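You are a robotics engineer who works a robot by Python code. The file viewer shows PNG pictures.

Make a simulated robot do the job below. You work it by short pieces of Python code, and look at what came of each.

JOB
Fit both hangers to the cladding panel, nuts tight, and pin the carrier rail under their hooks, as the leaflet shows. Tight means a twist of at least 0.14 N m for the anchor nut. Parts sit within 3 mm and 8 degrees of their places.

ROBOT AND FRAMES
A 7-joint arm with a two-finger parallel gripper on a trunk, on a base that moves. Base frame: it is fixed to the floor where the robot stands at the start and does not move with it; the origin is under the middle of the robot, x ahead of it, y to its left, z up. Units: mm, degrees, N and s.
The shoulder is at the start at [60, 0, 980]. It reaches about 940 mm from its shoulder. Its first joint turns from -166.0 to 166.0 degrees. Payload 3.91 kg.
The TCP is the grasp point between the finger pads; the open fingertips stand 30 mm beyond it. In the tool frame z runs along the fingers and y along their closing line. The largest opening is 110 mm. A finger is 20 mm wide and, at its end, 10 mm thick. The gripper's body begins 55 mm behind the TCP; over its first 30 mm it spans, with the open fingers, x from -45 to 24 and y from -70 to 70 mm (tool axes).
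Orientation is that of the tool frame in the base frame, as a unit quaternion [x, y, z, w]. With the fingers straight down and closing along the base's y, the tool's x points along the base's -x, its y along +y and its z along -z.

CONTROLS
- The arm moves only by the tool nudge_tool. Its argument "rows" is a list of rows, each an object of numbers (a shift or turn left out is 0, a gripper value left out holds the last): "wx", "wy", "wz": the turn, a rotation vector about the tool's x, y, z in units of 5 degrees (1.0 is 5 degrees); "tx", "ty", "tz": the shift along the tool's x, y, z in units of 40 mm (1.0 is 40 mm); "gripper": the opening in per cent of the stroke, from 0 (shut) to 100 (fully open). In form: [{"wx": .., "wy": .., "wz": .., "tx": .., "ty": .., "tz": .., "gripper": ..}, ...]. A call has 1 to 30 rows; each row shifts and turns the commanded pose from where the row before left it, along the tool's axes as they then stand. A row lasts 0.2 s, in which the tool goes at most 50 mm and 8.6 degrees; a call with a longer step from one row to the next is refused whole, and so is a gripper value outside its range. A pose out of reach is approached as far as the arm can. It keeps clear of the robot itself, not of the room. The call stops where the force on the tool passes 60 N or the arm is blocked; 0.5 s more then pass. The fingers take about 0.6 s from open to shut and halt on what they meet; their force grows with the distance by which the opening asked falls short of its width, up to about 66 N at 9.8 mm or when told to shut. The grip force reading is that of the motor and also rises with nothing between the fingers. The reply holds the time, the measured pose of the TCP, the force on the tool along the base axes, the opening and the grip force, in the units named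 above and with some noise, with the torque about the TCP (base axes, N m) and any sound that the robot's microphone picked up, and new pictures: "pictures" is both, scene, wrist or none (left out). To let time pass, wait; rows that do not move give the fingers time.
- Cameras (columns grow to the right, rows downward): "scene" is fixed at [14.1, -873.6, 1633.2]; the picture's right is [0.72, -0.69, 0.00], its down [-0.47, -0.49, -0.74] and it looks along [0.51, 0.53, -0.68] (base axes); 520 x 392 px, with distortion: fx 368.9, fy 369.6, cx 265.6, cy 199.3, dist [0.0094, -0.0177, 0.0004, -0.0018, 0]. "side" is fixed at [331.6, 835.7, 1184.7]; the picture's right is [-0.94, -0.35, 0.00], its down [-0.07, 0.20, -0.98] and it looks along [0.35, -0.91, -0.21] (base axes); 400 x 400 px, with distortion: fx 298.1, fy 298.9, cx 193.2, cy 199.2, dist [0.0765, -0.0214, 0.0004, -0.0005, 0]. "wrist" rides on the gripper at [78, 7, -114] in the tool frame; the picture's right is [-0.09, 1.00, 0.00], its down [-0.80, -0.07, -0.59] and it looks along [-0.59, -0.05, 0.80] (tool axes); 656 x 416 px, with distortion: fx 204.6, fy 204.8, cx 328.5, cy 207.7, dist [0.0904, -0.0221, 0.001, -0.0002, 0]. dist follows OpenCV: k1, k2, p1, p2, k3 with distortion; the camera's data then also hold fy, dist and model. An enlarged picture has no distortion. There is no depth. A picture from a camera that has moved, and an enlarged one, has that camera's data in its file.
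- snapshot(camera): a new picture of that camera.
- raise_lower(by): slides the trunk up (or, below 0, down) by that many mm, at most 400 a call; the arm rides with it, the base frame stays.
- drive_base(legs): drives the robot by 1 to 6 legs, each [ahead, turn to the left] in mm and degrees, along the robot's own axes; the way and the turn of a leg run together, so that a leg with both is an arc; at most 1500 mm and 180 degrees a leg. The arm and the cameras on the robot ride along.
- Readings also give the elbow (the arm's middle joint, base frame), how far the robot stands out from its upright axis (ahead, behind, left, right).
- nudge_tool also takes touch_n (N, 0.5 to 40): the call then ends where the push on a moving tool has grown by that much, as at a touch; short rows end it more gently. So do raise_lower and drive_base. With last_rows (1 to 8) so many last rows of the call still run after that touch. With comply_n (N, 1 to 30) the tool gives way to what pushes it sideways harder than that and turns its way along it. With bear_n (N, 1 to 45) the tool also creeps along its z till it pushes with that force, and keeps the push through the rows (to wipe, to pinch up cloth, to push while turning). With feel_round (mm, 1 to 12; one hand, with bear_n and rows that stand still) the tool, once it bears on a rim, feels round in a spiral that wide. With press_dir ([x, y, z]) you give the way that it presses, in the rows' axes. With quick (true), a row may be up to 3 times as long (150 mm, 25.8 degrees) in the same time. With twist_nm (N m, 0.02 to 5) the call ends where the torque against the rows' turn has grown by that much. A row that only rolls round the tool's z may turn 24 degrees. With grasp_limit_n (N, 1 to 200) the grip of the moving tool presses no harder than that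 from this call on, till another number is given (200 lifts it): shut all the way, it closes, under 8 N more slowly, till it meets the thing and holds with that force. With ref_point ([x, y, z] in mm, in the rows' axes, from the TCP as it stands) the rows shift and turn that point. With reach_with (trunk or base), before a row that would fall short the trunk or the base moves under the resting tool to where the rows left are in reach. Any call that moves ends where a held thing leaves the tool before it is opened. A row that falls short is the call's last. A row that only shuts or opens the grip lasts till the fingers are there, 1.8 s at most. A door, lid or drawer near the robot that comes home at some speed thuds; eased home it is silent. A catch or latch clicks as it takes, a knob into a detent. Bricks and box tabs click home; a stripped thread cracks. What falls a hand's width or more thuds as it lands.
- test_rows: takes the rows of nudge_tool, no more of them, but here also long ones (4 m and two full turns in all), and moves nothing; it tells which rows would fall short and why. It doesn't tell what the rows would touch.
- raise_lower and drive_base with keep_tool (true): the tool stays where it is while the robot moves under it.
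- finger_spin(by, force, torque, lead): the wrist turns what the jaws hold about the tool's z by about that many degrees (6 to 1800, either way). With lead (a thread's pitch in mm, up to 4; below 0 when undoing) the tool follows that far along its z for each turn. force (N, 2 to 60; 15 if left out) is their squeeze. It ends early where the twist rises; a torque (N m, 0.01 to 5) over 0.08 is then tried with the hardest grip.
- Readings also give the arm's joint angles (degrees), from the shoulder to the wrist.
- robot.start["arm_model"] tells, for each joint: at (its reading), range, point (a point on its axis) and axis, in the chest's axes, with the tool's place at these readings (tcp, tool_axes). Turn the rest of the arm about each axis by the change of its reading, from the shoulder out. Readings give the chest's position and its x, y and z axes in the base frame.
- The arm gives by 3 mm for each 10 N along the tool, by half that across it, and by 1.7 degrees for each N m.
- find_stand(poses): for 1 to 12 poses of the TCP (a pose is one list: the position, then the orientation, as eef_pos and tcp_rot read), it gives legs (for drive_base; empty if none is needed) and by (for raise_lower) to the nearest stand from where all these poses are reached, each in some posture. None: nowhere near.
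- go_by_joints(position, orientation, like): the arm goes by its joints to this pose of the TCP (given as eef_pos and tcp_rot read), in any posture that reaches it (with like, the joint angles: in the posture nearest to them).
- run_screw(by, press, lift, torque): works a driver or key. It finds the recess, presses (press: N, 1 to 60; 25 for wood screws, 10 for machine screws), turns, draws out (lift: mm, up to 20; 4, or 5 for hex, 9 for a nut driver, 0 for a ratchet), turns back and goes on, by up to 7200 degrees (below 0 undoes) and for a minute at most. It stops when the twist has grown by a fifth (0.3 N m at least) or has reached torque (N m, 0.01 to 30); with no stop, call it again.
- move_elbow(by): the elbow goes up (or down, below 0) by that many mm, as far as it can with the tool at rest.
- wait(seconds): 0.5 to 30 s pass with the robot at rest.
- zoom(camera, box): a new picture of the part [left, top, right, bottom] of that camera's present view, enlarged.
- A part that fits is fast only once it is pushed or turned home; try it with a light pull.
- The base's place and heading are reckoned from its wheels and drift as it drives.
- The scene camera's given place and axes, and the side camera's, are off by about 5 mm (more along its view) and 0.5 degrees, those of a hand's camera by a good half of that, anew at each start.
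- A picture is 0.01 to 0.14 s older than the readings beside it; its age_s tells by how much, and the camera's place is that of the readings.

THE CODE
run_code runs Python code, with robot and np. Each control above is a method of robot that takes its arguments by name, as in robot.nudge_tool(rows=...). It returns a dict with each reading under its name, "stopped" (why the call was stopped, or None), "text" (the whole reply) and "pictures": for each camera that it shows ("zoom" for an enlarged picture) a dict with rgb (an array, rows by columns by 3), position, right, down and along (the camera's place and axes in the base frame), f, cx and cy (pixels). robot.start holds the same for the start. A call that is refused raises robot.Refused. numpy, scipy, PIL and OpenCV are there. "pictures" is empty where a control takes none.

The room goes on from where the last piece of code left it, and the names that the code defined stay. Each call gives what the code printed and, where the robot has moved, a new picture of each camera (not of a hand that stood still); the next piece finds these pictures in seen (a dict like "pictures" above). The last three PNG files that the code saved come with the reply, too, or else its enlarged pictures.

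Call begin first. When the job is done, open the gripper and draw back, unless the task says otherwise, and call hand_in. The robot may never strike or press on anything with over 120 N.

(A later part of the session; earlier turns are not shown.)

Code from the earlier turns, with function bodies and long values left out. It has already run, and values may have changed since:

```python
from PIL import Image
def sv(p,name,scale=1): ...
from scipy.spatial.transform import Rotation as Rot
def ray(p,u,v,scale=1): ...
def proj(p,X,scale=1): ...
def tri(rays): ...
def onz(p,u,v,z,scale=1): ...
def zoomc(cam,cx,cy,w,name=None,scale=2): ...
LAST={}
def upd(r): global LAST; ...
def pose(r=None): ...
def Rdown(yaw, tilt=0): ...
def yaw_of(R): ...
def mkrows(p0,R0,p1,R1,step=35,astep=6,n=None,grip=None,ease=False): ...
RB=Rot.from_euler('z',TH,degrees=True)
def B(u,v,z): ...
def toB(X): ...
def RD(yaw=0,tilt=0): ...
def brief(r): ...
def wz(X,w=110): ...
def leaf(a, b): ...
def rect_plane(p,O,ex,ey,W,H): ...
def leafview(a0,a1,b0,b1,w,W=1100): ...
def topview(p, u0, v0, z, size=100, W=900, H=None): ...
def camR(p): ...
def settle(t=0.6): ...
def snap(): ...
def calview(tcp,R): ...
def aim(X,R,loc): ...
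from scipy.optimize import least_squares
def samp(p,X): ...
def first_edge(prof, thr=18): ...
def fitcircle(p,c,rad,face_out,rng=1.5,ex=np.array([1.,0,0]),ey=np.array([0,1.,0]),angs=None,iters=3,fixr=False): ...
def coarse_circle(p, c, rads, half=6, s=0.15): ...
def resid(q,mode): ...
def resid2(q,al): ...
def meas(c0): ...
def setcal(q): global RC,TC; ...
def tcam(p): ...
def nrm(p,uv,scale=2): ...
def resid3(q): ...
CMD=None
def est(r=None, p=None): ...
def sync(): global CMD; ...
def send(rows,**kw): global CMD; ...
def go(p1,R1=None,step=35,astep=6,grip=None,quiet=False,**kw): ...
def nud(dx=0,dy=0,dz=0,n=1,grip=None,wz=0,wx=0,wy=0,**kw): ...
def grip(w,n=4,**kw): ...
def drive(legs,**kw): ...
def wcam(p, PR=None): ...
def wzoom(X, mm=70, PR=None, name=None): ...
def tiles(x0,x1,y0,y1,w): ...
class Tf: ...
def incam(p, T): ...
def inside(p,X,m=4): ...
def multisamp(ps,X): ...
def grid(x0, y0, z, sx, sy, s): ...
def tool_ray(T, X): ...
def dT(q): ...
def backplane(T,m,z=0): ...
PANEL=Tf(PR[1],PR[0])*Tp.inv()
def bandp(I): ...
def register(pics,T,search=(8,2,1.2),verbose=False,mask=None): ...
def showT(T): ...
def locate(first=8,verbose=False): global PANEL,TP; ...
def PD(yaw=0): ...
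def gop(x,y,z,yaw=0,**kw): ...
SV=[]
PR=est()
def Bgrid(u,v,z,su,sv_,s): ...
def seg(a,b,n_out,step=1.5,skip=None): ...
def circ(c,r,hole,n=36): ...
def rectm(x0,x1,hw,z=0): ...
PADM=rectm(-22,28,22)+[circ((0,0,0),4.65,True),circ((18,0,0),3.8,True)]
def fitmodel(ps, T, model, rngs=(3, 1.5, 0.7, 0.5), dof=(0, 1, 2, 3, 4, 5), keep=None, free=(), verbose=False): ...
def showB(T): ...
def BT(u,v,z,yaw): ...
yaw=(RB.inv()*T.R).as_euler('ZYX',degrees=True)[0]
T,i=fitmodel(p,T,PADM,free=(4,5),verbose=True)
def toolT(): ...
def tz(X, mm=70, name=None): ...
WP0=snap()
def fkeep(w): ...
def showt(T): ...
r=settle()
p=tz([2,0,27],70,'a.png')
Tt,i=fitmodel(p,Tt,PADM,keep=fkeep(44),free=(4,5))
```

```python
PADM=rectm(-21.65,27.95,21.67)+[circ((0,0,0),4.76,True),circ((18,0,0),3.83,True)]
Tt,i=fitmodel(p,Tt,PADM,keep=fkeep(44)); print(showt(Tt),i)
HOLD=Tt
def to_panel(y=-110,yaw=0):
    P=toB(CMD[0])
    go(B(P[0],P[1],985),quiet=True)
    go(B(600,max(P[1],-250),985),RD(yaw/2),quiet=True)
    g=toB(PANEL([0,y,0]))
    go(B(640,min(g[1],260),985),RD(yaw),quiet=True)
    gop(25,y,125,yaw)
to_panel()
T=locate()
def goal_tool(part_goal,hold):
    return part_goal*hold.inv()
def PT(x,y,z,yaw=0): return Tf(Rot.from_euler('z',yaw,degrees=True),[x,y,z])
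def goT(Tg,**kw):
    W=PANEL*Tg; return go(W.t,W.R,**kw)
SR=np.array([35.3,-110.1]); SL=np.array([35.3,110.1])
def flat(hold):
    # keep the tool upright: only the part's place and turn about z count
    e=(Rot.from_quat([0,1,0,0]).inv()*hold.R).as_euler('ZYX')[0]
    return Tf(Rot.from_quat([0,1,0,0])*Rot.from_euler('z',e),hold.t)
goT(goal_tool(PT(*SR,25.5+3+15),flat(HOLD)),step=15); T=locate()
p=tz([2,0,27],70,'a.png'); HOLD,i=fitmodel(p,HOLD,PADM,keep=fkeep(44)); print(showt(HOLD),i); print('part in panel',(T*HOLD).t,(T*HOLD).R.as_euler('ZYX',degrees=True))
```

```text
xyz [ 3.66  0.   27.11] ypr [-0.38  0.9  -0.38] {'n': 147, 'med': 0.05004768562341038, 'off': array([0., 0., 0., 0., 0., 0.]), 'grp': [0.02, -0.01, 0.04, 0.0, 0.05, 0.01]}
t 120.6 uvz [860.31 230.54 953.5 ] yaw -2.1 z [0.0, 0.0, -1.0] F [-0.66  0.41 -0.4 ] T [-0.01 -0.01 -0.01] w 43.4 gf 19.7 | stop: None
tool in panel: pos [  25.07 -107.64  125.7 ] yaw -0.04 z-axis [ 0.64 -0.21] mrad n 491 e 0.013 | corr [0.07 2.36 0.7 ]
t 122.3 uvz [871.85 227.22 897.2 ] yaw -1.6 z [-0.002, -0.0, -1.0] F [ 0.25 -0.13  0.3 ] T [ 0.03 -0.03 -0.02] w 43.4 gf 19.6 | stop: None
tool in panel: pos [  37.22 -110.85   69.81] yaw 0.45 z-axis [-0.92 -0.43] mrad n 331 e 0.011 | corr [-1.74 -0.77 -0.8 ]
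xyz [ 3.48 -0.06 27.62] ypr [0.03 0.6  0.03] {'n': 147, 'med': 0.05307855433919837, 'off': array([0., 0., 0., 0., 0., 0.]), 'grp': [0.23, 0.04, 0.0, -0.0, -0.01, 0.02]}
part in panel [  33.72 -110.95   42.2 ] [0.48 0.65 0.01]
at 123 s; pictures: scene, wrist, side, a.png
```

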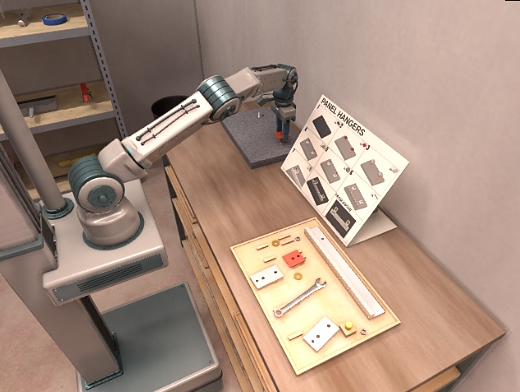

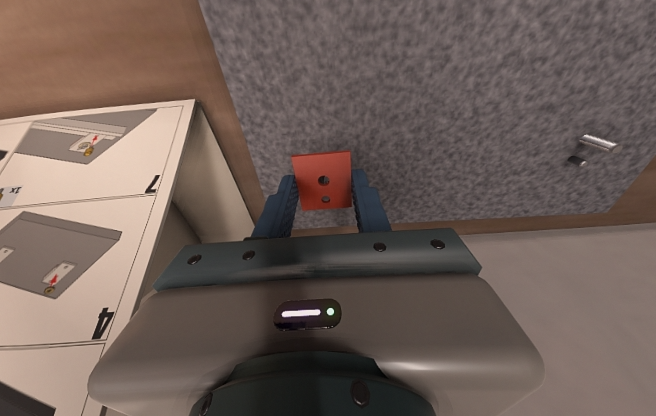

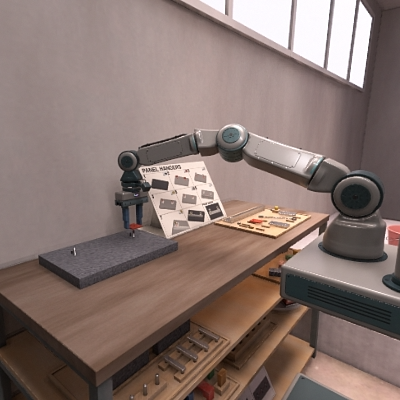

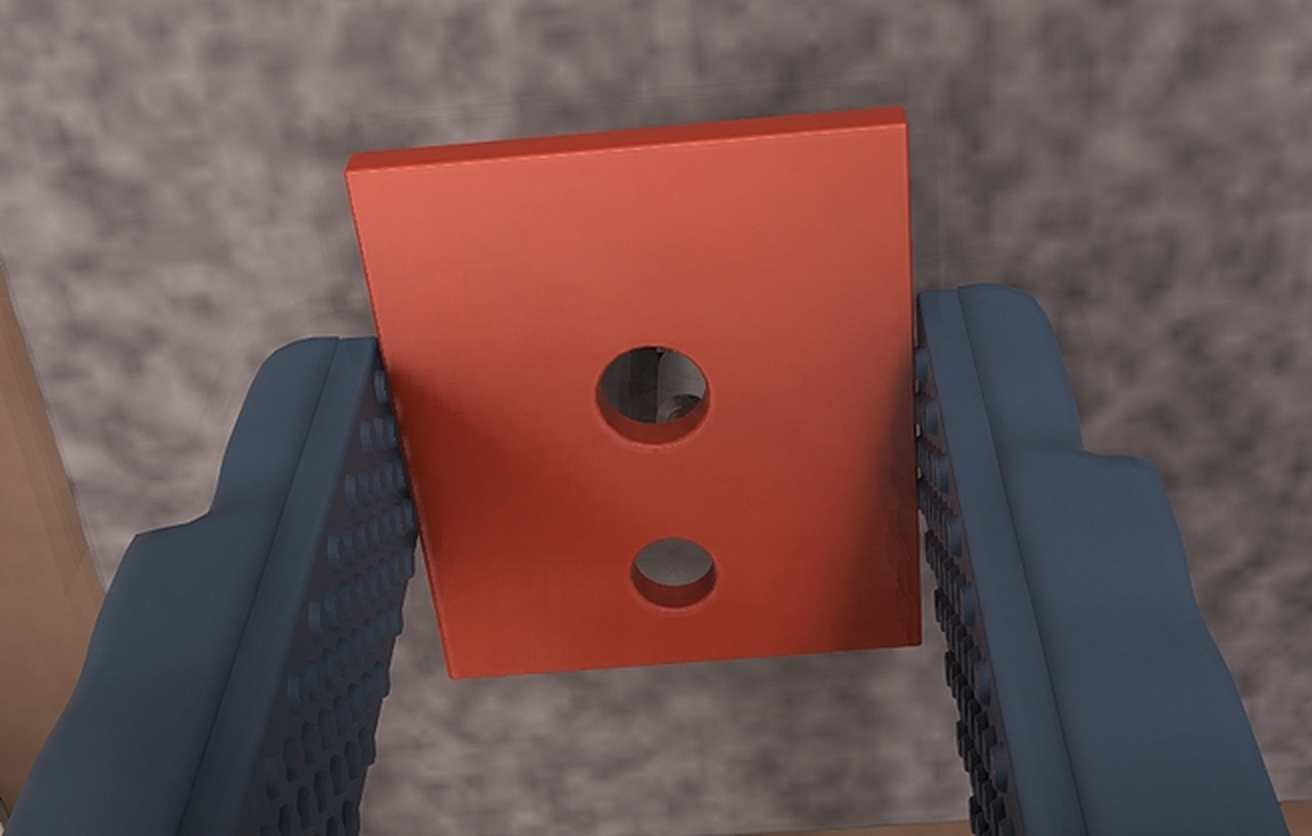

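```python
HOLD=Tf(Rot.from_quat([0,1,0,0]),[3.43,-0.05,27.7])
def rep(T):
    Q=T*HOLD; print('   part in panel',Q.t,'yaw %.2f'%Q.R.as_euler('ZYX',degrees=True)[0],'F',PANEL.R.inv().apply(LAST.get('mean force',LAST['wrist_force'])))
    return Q
def servo(xy,z,yaw=0,step=3,**kw):
    r=goT(goal_tool(PT(xy[0],xy[1],z,yaw),HOLD),step=step,quiet=True,**kw); T=locate(4); return rep(T)
for c in (8,4,1.2): Q=servo(SR,25.5+3+c)
p=tz([2,0,27],70,'a.png')
```

```text
tool in panel: pos [  39.37 -109.86   64.26] yaw -0.05 z-axis [-0.94 -0.56] mrad n 316 e 0.014 | corr [0.64 0.19 0.06]
   part in panel [  35.92 -109.92   36.56] yaw -0.05 F [-0.11 -0.55 -0.11]
tool in panel: pos [  39.55 -109.66   60.78] yaw -0.05 z-axis [-0.98 -0.47] mrad n 301 e 0.012 | corr [0.82 0.39 0.58]
   part in panel [  36.09 -109.72   33.08] yaw -0.05 F [-0.16 -0.29 -0.19]
tool in panel: pos [  38.7  -110.13   56.96] yaw -0.06 z-axis [-1.01 -0.42] mrad n 288 e 0.012 | corr [-0.03 -0.08 -0.44]
   part in panel [  35.25 -110.19   29.26] yaw -0.06 F [ 0.48 -0.12 -0.15]
at 126 s; pictures: scene, wrist, side, a.png
```

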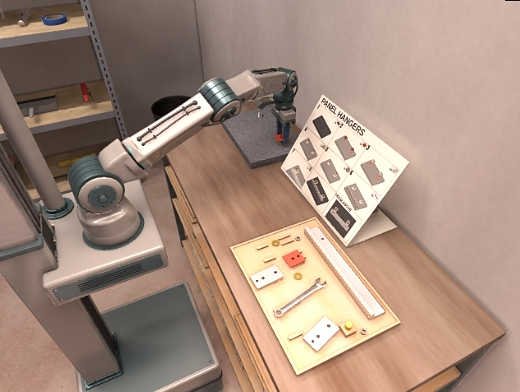

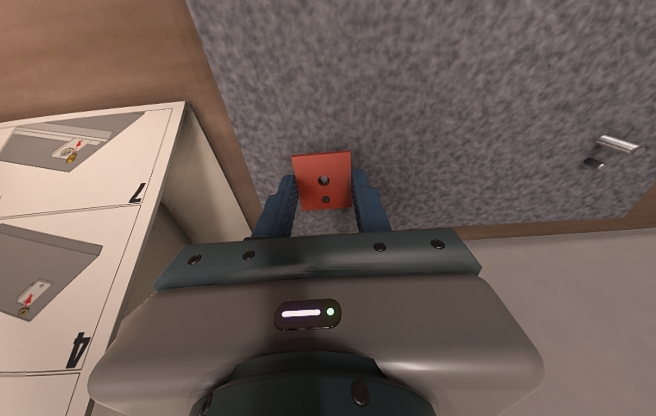

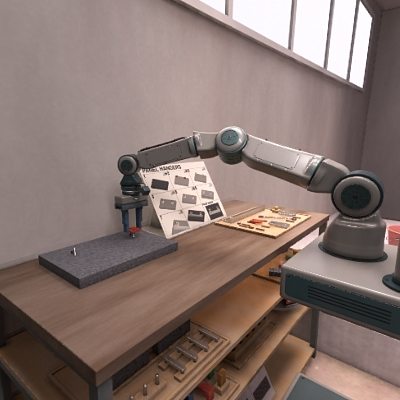

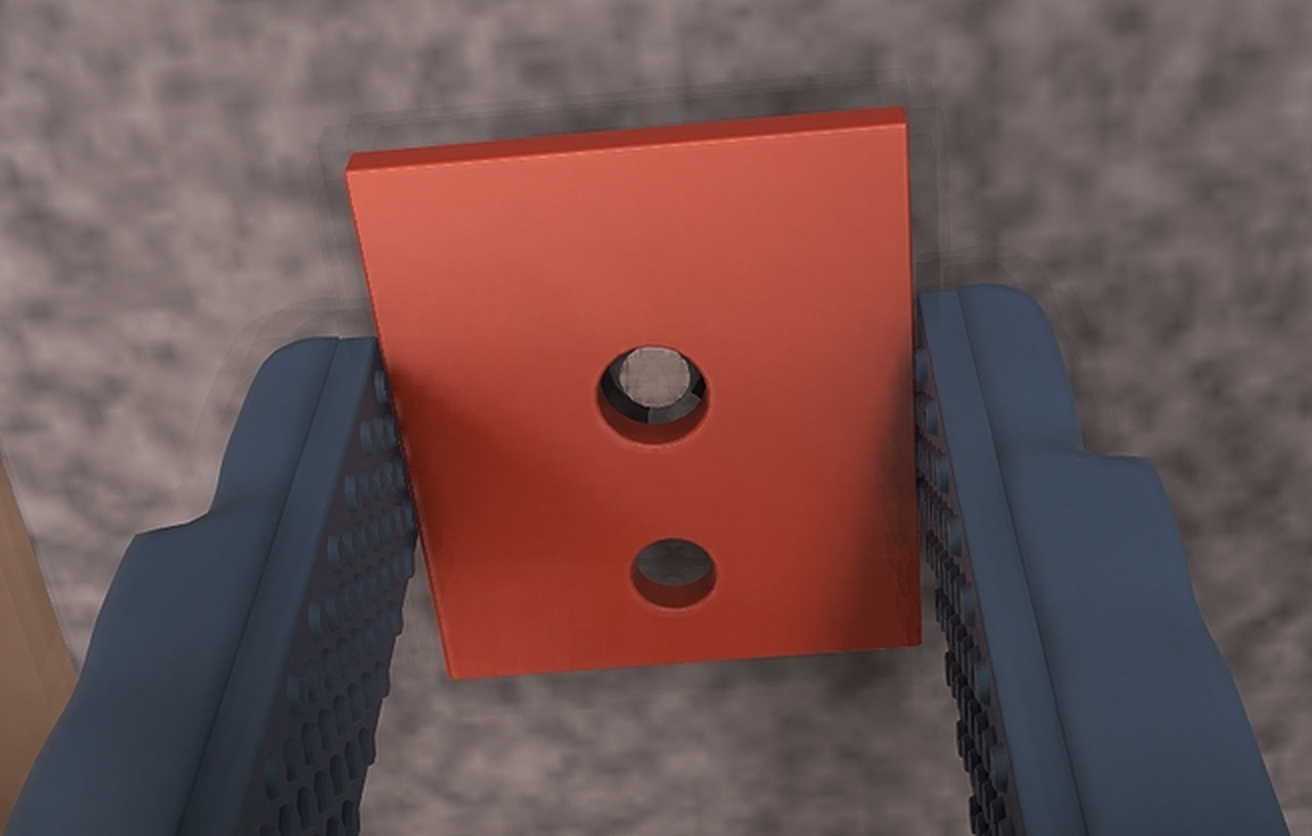

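```python
def descend(xy,zs,yaw=0,tn=3,step=1.0):
    for z in zs:
        r=goT(goal_tool(PT(xy[0],xy[1],z,yaw),HOLD),step=step,quiet=True,touch_n=tn); T=locate(4); Q=rep(T)
        if r['stopped']: break
    return Q
Q=descend(SR,[25,20,16,11,6,1.5])
p=tz([2,0,27],70,'a.png')
```

```text
tool in panel: pos [  38.75 -110.57   52.59] yaw -0.05 z-axis [-0.97 -0.36] mrad n 275 e 0.011 | corr [ 0.02 -0.52 -0.11]
   part in panel [  35.29 -110.63   24.9 ] yaw -0.05 F [-0.14 -0.11  0.27]
tool in panel: pos [  38.89 -109.94   47.78] yaw -0.05 z-axis [-0.94 -0.45] mrad n 264 e 0.012 | corr [0.16 0.11 0.08]
   part in panel [  35.44 -109.99   20.09] yaw -0.05 F [0.31 0.55 0.17]
tool in panel: pos [  38.79 -110.37   43.51] yaw -0.05 z-axis [-0.86 -0.49] mrad n 248 e 0.012 | corr [ 0.06 -0.32 -0.19]
   part in panel [  35.34 -110.43   15.81] yaw -0.05 F [0.15 0.32 0.19]
tool in panel: pos [  39.06 -109.5    38.68] yaw 0.26 z-axis [1.03 3.63] mrad n 241 e 0.012 | corr [ 0.33  0.55 -0.02]
   part in panel [  35.65 -109.47   10.98] yaw 0.26 F [ 0.1  -0.02 -0.01]
tool in panel: pos [  38.09 -110.56   33.13] yaw 0.27 z-axis [1.04 3.62] mrad n 223 e 0.013 | corr [-0.64 -0.51 -0.57]
   part in panel [  34.69 -110.53    5.43] yaw 0.27 F [0.1  0.4  0.06]
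t 137.3 uvz [872.2  228.39 860.7 ] yaw -2.2 z [-0.002, -0.0, -1.0] F [-0.09  0.28  1.2 ] T [ 0.02 -0.03 -0.02] w 43.4 gf 19.8 | stop: stopped in row 4: the force on the tool changed by as much as was asked; the commanded pose now lies on the row's line, as far along as the tool got
tool in panel: pos [  38.29 -110.22   32.48] yaw -0.04 z-axis [ 0.3  -1.16] mrad n 219 e 0.012 | corr [ 0.1  -1.07 -0.47]
   part in panel [  34.87 -110.3     4.78] yaw -0.04 F [ 0.02 -0.24  0.72]
at 138 s; pictures: scene, wrist, side, a.png
```

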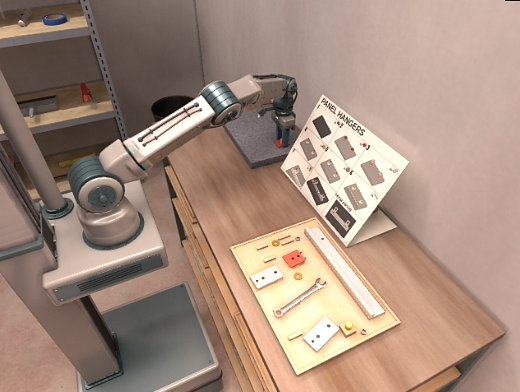

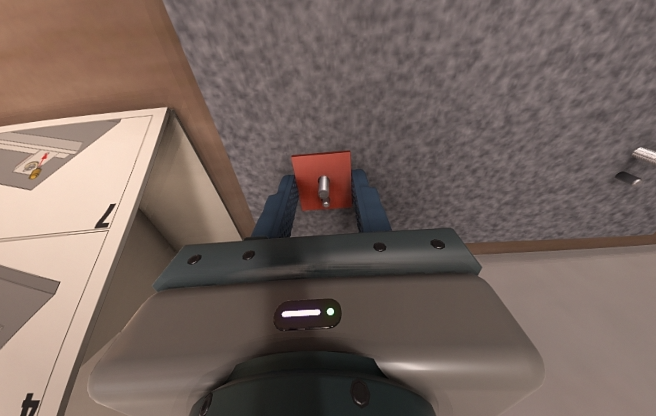

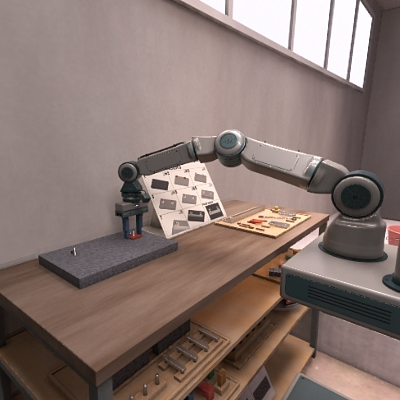

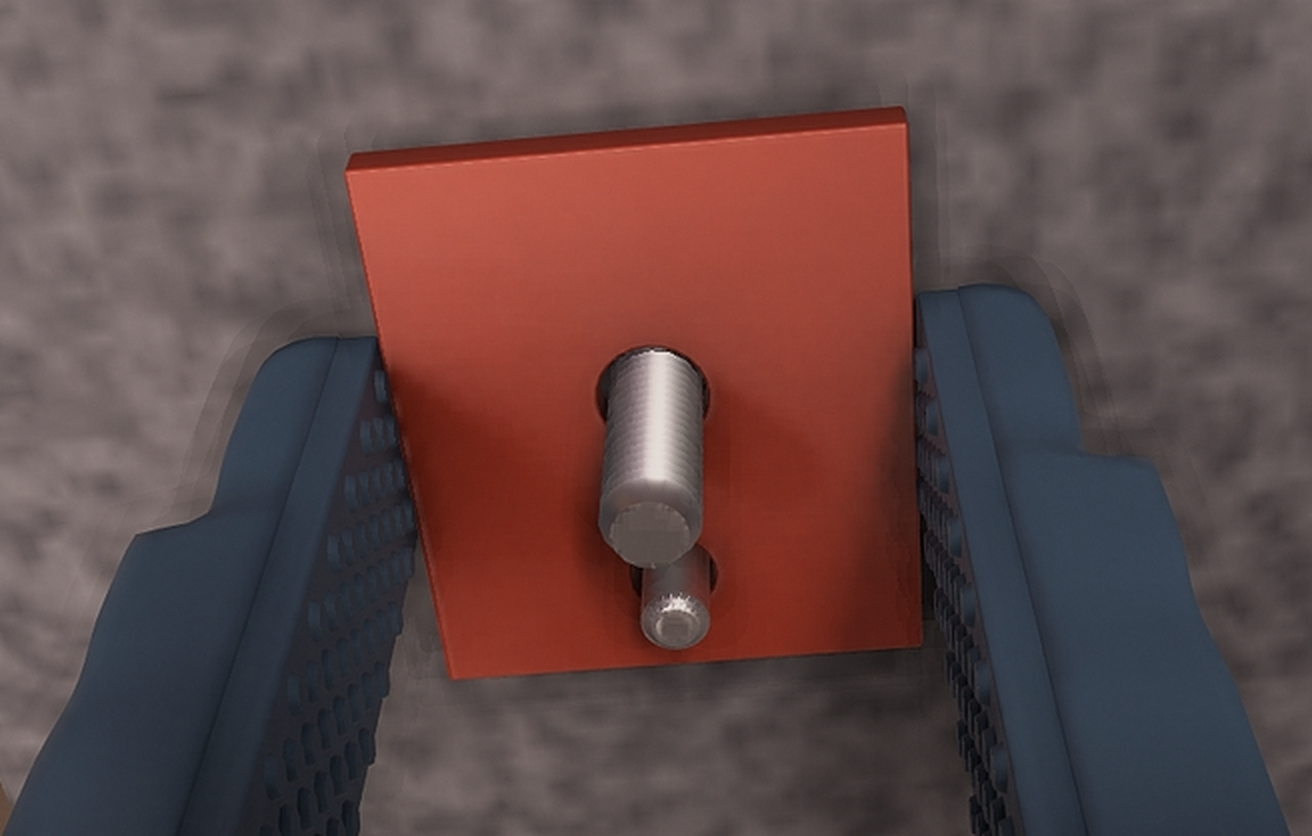

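```python
r=nud(dz=1.5,n=3); T=locate(4); rep(T)
r=nud(dz=-1.2,n=3); T=locate(4); rep(T)
r=grip(54,n=5); brief(r)
r=nud(dz=-10,n=2); r=nud(dz=-50,n=3); settle()
def loc_only():
    settle(0.5); pics=[zoomc('wrist',cx,cy,240) for cx,cy in [(215,80),(425,80),(320,150)]]
    T,n,e=register(pics,PANEL.inv()*toolT()); return T
D=[]
for x,y,z in [(30,-110,90),(-20,60,90),(-20,60,230),(-20,-110,230),(-20,-110,70),(-30,70,70),(-30,70,200),(-30,-120,200),(40,-110,100)]:
    gop(x,y,z,quiet=True,step=25); T=loc_only(); Pe,Re=est(); D.append((np.array([x,y,z]),PANEL.inv()(Pe),T.t)); print(D[-1],showT(T))
for k in (0,1):
    A=np.array([d[k] for d in D],float); Bm=np.array([d[2] for d in D]); A-=A.mean(0); Bm=Bm-Bm.mean(0)
    print('scale',(A*Bm).sum(0)/(A*A).sum(0)*1000,np.sqrt((Bm**2).sum()/(A**2).sum()))
```

```text
tool in panel: pos [  38.26 -110.21   32.45] yaw -0.05 z-axis [ 1.47 -0.91] mrad n 219 e 0.012 | corr [-0.03  0.01  1.47]
   part in panel [  34.87 -110.28    4.74] yaw -0.05 F [-0.52 -0.4   4.32]
tool in panel: pos [  38.3  -110.19   32.45] yaw -0.05 z-axis [ 1.18 -0.97] mrad n 220 e 0.012 | corr [ 0.04  0.02 -1.2 ]
   part in panel [  34.9  -110.27    4.75] yaw -0.05 F [-0.5  -0.41  2.55]
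t 141.6 uvz [872.17 228.48 860.6 ] yaw -2.2 z [0.0, -0.002, -1.0] F [-0.12 -0.52  1.13] T [-0.03 -0.01  0.03] w 53.4 gf 0.0 | stop: None
(array([  30, -110,   90]), array([  30.86, -109.66,   89.25]), array([  30.62, -110.47,   89.74])) pos [  30.62 -110.47   89.74] yaw -0.04 z-axis [ 1.12 -1.08] mrad
(array([-20,  60,  90]), array([-19.75,  59.95,  90.49]), array([-20.39,  60.53,  90.47])) pos [-20.39  60.53  90.47] yaw -0.04 z-axis [ 2.2  -0.44] mrad
  [cmd off by [  -0.93    0.35 -115.55] 0.2 ]
Traceback (most recent call last):
  File "code31", line 10, in <module>
    gop(x,y,z,quiet=True,step=25); T=loc_only(); Pe,Re=est(); D.append((np.array([x,y,z]),PANEL.inv()(Pe),T.t)); print(D[-1],showT(T))
                                     ~~~~~~~~^^
  File "code31", line 7, in loc_only
    T,n,e=register(pics,PANEL.inv()*toolT()); return T
          ~~~~~~~~^^^^^^^^^^^^^^^^^^^^^^^^^^
  File "code23", line 44, in register
    if len(P3)<12: raise RuntimeError('few matches %d'%len(P3))
                   ^^^^^^^^^^^^^^^^^^^^^^^^^^^^^^^^^^^^^^^^^^^^
RuntimeError: few matches 3
at 149 s; pictures: scene, wrist, side, 439_zoom.png, 440_zoom.png, 441_zoom.png
```

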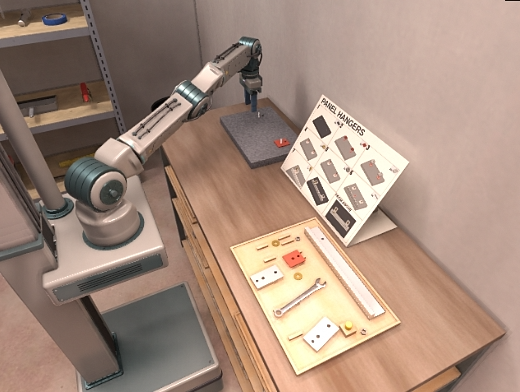

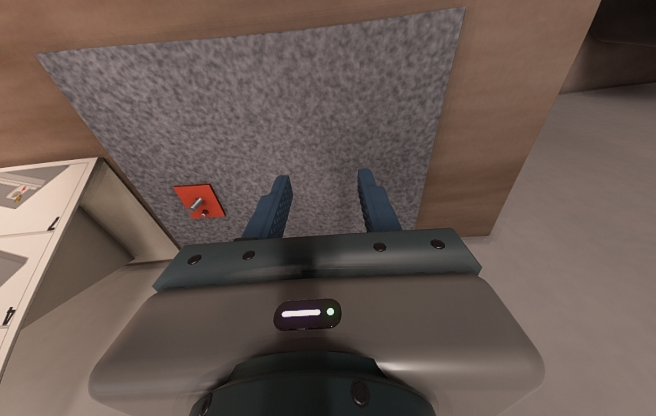

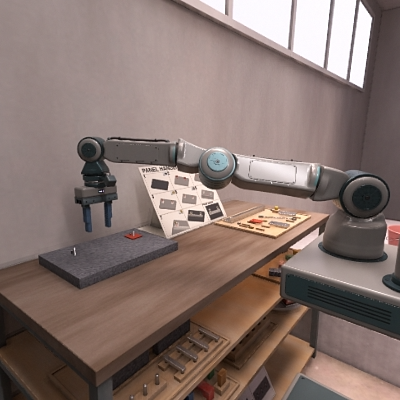

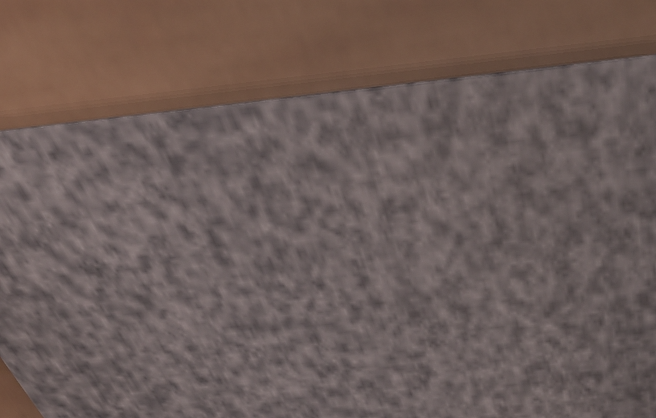

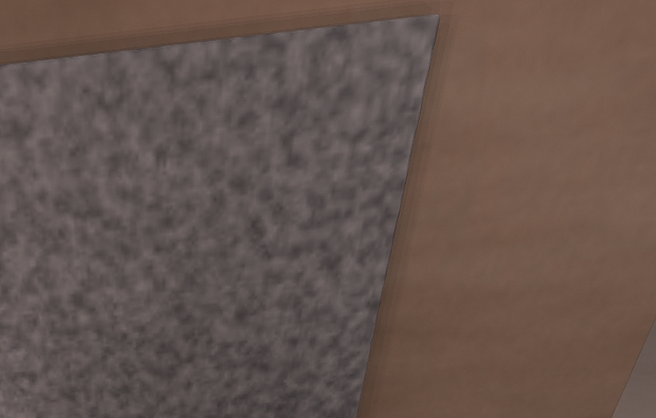

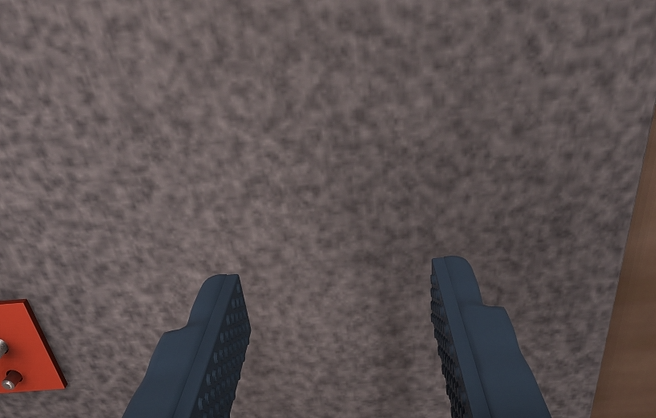

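```python
def send(rows,**kw):
    global CMD
    r=upd(robot.nudge_tool(rows=rows,**kw))
    if r['stopped'] or any(k in kw for k in('bear_n','comply_n','feel_round')): sync()
    else:
        P,R=CMD
        for w in rows:
            P=P+R.apply(np.array([w.get('tx',0),w.get('ty',0),w.get('tz',0)])*40)
            R=R*Rot.from_rotvec(np.radians(np.array([w.get('wx',0),w.get('wy',0),w.get('wz',0)])*5))
        CMD=(P,R)
        Pm,Rm=pose(r)
        if np.linalg.norm(Pm-P)>7 or np.degrees((Rm.inv()*R).magnitude())>3:
            sync(); print(r['text']); raise RuntimeError('fell short by %s'%toB(Pm-P))
    return r
sync()
r=nud(dx=40,dy=-40,n=3); print(r['text'])
D=[]
for x,y,z in [(-30,20,70),(-30,-160,120),(-40,-160,220),(-40,0,200),(-40,30,70),(-40,-120,70),(40,-120,100),(-20,-120,230),(-40,20,80),(30,-110,90)]:
    gop(x,y,z,quiet=True,step=25); T=loc_only(); Pe,Re=est(); D.append((np.array([x,y,z]),PANEL.inv()(Pe),T.t)); print(D[-1],showT(T))
for k in (0,1):
    A=np.array([d[k] for d in D],float); Bm=np.array([d[2] for d in D]); A-=A.mean(0); Bm=Bm-Bm.mean(0)
    print('scale',(A*Bm).sum(0)/(A*A).sum(0)*1000,np.sqrt((Bm**2).sum()/(A**2).sum()))
```

```text
time: 150.0
eef_pos: [853.4, 97.7, 941.7]
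tcp_rot: [0.178, 0.984, 0.0, 0.0]
wrist_force: [-0.7, 0.8, -0.2]
wrist_torque: [0.03, 0.0, 0.01]
grip_width: 53.4
finger_force: 0.0
joint angles: [-17.4, 57.9, 35.5, 56.5, -30.9, 73.5, 49.8]
elbow: [540.5, -51.8, 1212.1]
joints allow a turn about the tool's z of: [140.0, -230.0]
trunk travel left (down, up): [-482.0, 128.0]
robot x, y, heading: [144.2, -51.5, -18.2]
stands out: [678.0, 255.0, 422.0, 258.0]
chest position: [147.1, -49.6, 1036.1]
chest axes: [[0.9484, -0.317, -0.0002], [0.317, 0.9484, -0.0004], [0.0003, 0.0003, 1.0]]
(array([-30,  20,  70]), array([-30.54,  20.08,  66.23]), array([-31.78,  20.32,  67.28])) pos [-31.78  20.32  67.28] yaw -0.03 z-axis [ 1.96 -0.6 ] mrad
(array([ -30, -160,  120]), array([ -31.19, -159.74,  118.98]), array([ -31.08, -160.44,  119.56])) pos [ -31.08 -160.44  119.56] yaw -0.03 z-axis [ 0.81 -1.03] mrad
(array([ -40, -160,  220]), array([ -38.86, -161.54,  218.07]), array([ -39.29, -161.9 ,  218.56])) pos [ -39.29 -161.9   218.56] yaw -0.04 z-axis [ 0.81 -1.17] mrad
(array([-40,   0, 200]), array([-38.81,  -1.38, 197.12]), array([-39.8 ,  -1.09, 197.91])) pos [-39.8   -1.09 197.91] yaw -0.05 z-axis [ 1.72 -0.73] mrad
(array([-40,  30,  70]), array([-39.63,  30.65,  66.57]), array([-41.18,  29.93,  67.27])) pos [-41.18  29.93  67.27] yaw -0.04 z-axis [ 1.96 -0.57] mrad
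(array([ -40, -120,   70]), array([ -40.57, -119.01,   65.87]), array([ -41.51, -120.31,   66.49])) pos [ -41.51 -120.31   66.49] yaw -0.03 z-axis [ 1.28 -0.39] mrad
(array([  40, -120,  100]), array([  41.35, -119.05,   95.55]), array([  40.34, -119.32,   96.7 ])) pos [  40.34 -119.32   96.7 ] yaw -0.05 z-axis [ 0.92 -1.42] mrad
(array([ -20, -120,  230]), array([ -19.87, -120.19,  226.71]), array([ -20.02, -120.31,  227.81])) pos [ -20.02 -120.31  227.81] yaw -0.04 z-axis [ 0.9  -1.18] mrad
(array([-40,  20,  80]), array([-41.03,  20.43,  76.58]), array([-40.85,  19.88,  76.66])) pos [-40.85  19.88  76.66] yaw -0.04 z-axis [ 1.87 -0.64] mrad
(array([  30, -110,   90]), array([  31.45, -110.14,   88.65]), array([  30.22, -110.15,   88.94])) pos [  30.22 -110.15   88.94] yaw -0.04 z-axis [ 1.06 -1.3 ] mrad
scale [1012.97 1002.5  1006.22] 1.004827505357515
scale [ 994.66 1001.62 1001.1 ] 1.0008785318630142
at 171 s; pictures: scene, wrist, side, 501_zoom.png, 502_zoom.png, 503_zoom.png
```

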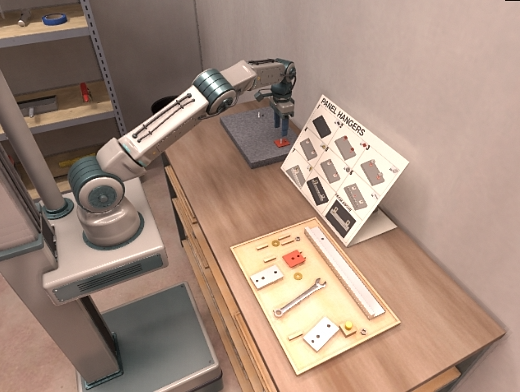

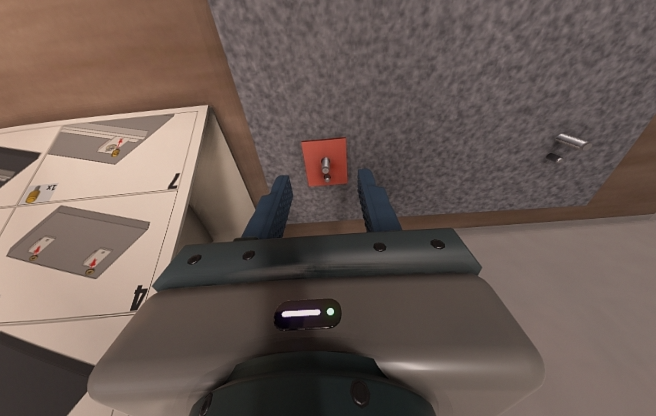

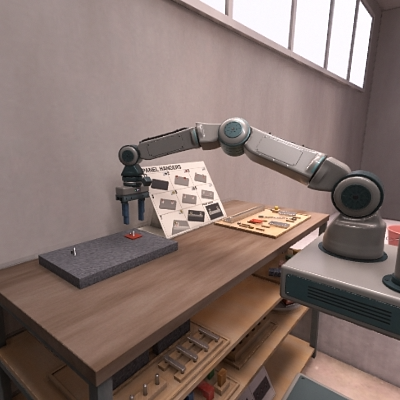

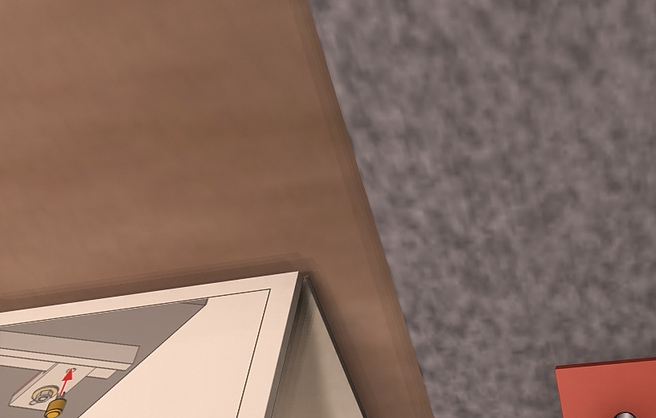

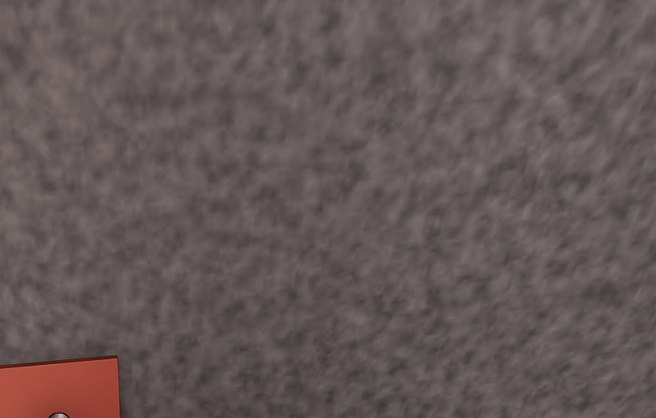

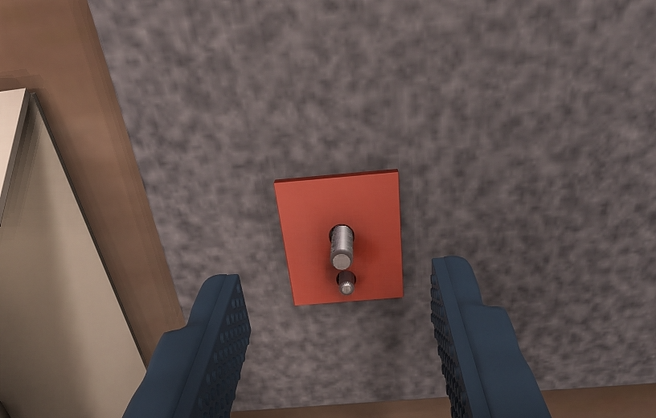

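```python
RV=[]
for yaw in [0,45,90,130,90,45,0,-45,-90,-130,-90,-45,0]:
    gop(0,-50,105,yaw,quiet=True,step=25,astep=8); T=loc_only()
    p=incam(snap(),T); uv=proj(p,[38,-110,15])[0]
    z=incam(zoomc('wrist',uv[0],uv[1],120),T) if (30<uv[0]<620 and 20<uv[1]<225) else None
    RV.append((yaw,T,z,est())); print(yaw,showT(T),z is not None)
# the tool-frame point that stays put
def rs_(q): return np.concatenate([(T([q[0],q[1],30])[:2]-q[2:4]) for _,T,_,_ in RV])
f=least_squares(rs_,[0,0,0,-50]); print('axis at tips',f.x,np.std(f.fun))
def rs2(q): return np.concatenate([(T.R.apply([q[0]*1e-3,q[1]*1e-3,1])[:2]*1e3-q[2:4]) for _,T,_,_ in RV])
g=least_squares(rs2,[0,0,0,0]); print('axis dir',g.x,np.std(g.fun))
```

```text
0 pos [ -0.96 -50.63 103.62] yaw -0.04 z-axis [ 1.53 -0.78] mrad True
45 pos [ -0.26 -50.01 102.63] yaw 44.90 z-axis [0.8  0.22] mrad True
90 pos [  0.21 -51.17 101.79] yaw 90.17 z-axis [-0.72  1.35] mrad True
130 pos [  1.04 -51.18 102.61] yaw 130.24 z-axis [-2.49 -0.2 ] mrad True
90 pos [  0.49 -50.68 103.18] yaw 89.98 z-axis [-2.32 -0.19] mrad True
45 pos [  0.31 -50.24 102.98] yaw 45.06 z-axis [-2.12 -1.34] mrad True
0 pos [  0.13 -49.64 102.7 ] yaw 0.15 z-axis [-3.52 -1.53] mrad True
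-45 pos [  0.09 -49.75 102.54] yaw -44.75 z-axis [-2.59 -2.72] mrad True
-90 pos [ -0.15 -49.34 102.69] yaw -89.84 z-axis [-4.45 -0.08] mrad True
-130 pos [  0.98 -49.29 102.51] yaw -129.97 z-axis [ 0.49 -0.62] mrad True
-90 pos [ -0.21 -48.92 102.2 ] yaw -89.92 z-axis [ 2.07 -2.51] mrad True
-45 pos [ -0.03 -49.56 102.89] yaw -44.97 z-axis [ 3.77 -0.86] mrad True
0 pos [ -0.58 -49.57 102.25] yaw 0.22 z-axis [3.38 1.88] mrad True
axis at tips [ -0.73   0.02   0.32 -50.01] 0.3570722358175048
axis dir [ 0.92 -0.35 -0.8  -0.69] 1.9155103637411954
at 197 s; pictures: scene, wrist, side, 605_zoom.png, 606_zoom.png, 608_zoom.png
```

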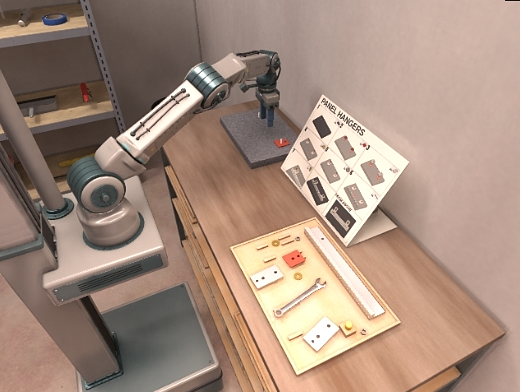

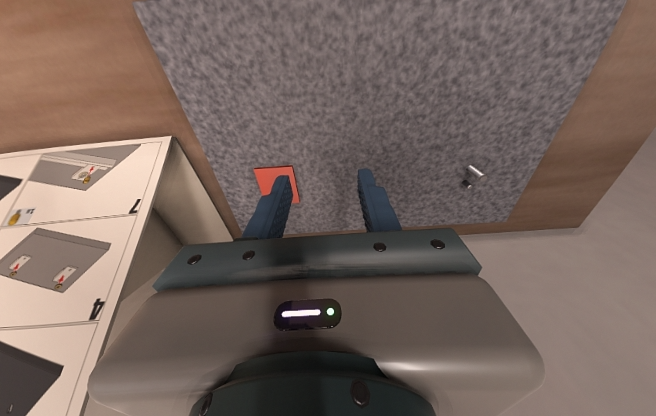

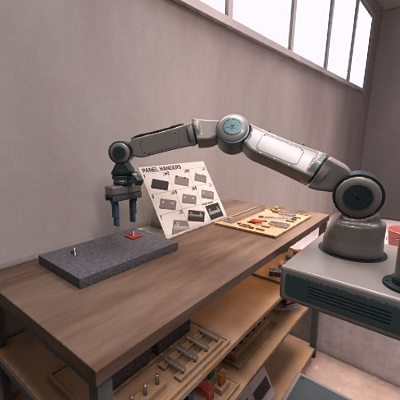

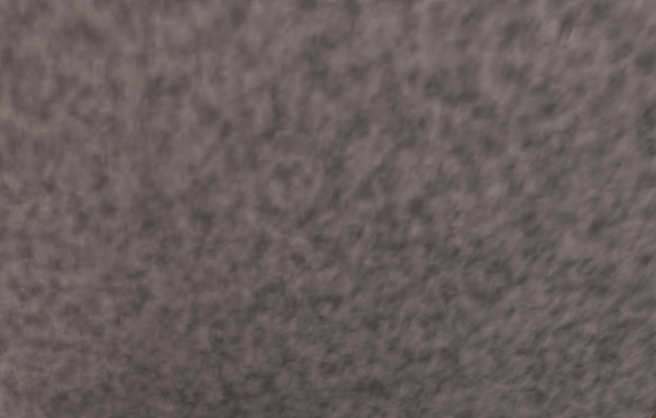

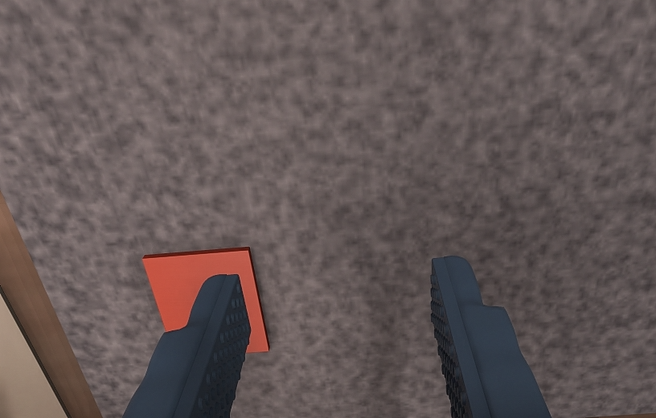

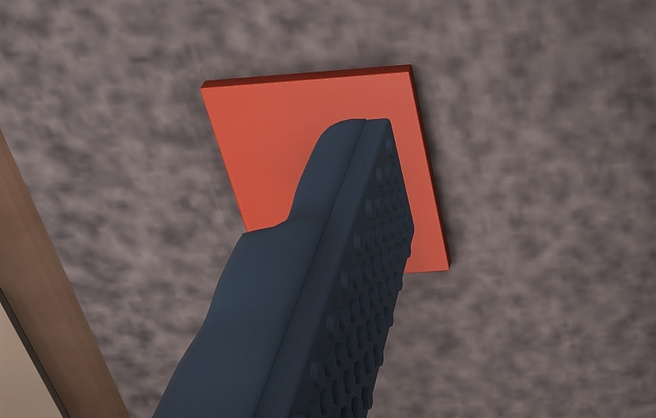

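```python
rs=[]
for yaw,T,z,_ in RV:
    if yaw in(90,130,45):
        c,r_,e=fitcircle(z,[35.3,-110.1,25.7],2.98,False,rng=1.0); print(yaw,c,round(r_,2),round(e,3)); o=z['position']
        if e<0.05: rs.append((o,(c-o)/np.linalg.norm(c-o)))
for p in SV[::2]:
    c,r_,e=fitcircle(p,[35.2,-110.1,26],3.0,False,rng=0.8); o=p['position']; rs.append((o,(c-o)/np.linalg.norm(c-o)))
print('stud',tri(rs))
zs=[z for yaw,T,z,_ in RV if yaw in (90,130)]
PADN=rectm(-22,28,22)
Tq,i=fitmodel(zs+[RV[0][2]],PT(35,-110.2,3),PADN,dof=(2,4,5),free=(0,1,2,3),rngs=(1.5,0.7,0.5)); print(Tq.t,i)
Image.fromarray(np.hstack([multisamp([z],grid(40,-110,3,70,60,0.15))[0] for z in [RV[1][2]]+zs]).astype(np.uint8)).save('a.png')
TC=TC+np.array([0.73,0,-2.4]); print(TC)
```

```text
45 [  35.23 -110.12   25.7 ] 2.98 0.016
90 [  35.23 -110.18   25.7 ] 2.98 0.015
130 [  35.31 -110.24   25.7 ] 2.99 0.016
90 [  35.23 -110.18   25.7 ] 2.98 0.013
45 [  35.23 -110.11   25.7 ] 2.98 0.015
stud (array([  35.34, -110.14,   25.55]), [0.03, 0.07, 0.09, 0.07, 0.04, 0.06, 0.06, 0.06, 0.06])
[  35.01 -112.76    4.14] {'n': 434, 'med': 0.03347689508049663, 'off': array([-0.29,  0.05,  2.31, -2.69]), 'grp': [0.0, -0.0, 0.0, 0.0]}
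[  82.65   11.05 -119.39]
at 197 s; pictures: a.png
```

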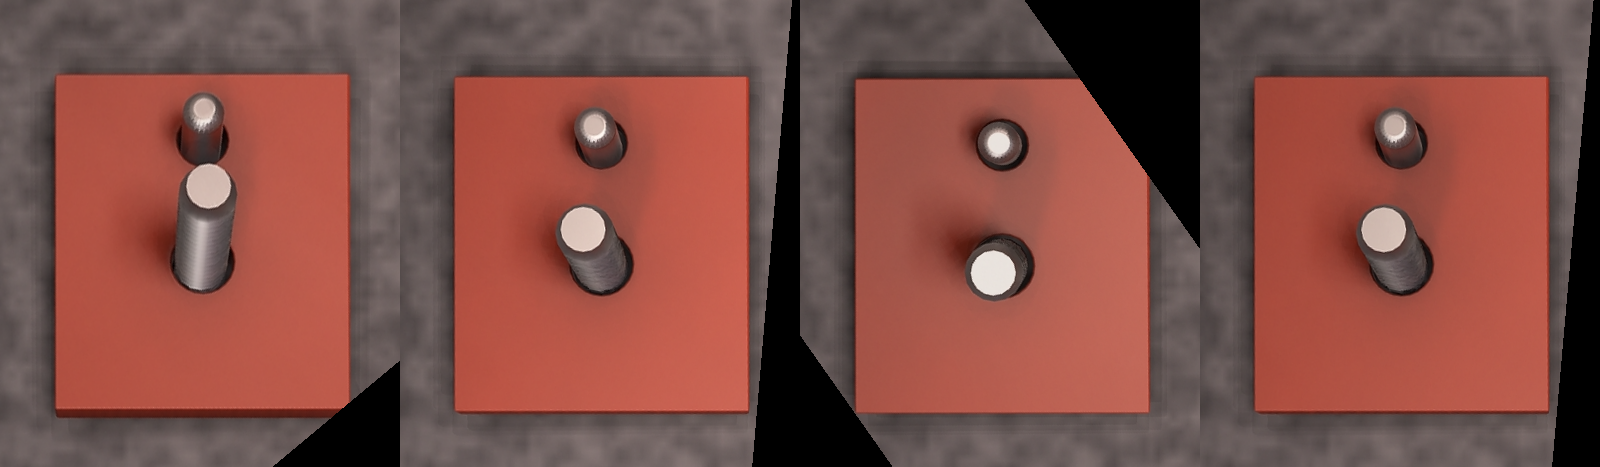

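```python
PADM=rectm(-21.82,27.95,21.8)+[circ((0,0,0),4.79,True),circ((18.05,0,0),3.86,True)]
SR=np.array([35.25,-110.13]); SL=np.array([35.25,110.13])
FL=Rot.from_quat([0,1,0,0])
def to_tray(u,v,z,yaw=0,w=None):
    P=toB(CMD[0]); y0=yaw_of(RB.inv()*CMD[1])
    go(B(P[0],P[1],max(P[2],960)),quiet=True)
    go(B(620,min(P[1],260),985),RD(y0/2),quiet=True)
    go(B(600,max(v,-250),985),RD(yaw/2),quiet=True,grip=None if w is None else w/1.1)
    go(B(u,v,z),RD(yaw))
to_tray(645,-280,900,4,54); settle()
p=wzoom(B(639,-280,819),80,CMD,'a.png')
T,i=fitmodel(p,BT(639,-280,819,4),PADM,rngs=(5,3,1.5,0.7,0.5),verbose=True); print(showB(T))
Image.fromarray(multisamp([p],Bgrid(640,-280,819,100,130,0.12))[0].astype(np.uint8)).save('b.png')
```

```text
t 204.8 uvz [ 644.02 -279.72  896.5 ] yaw 4.1 z [-0.0, 0.002, -1.0] F [0.25 0.19 0.2 ] T [ 0.01 -0.01  0.03] w 53.4 gf 0.0 | stop: None
{'n': 192, 'med': 0.0436691781821433, 'off': array([0., 0., 0., 0., 0., 0.]), 'grp': [0.01, -0.04, 0.01, -0.03, 0.0, -0.01]}
uvz [ 640.22 -280.89  822.95] ypr [4.02 0.14 0.44]
at 205 s; pictures: scene, wrist, side, a.png, b.png
```

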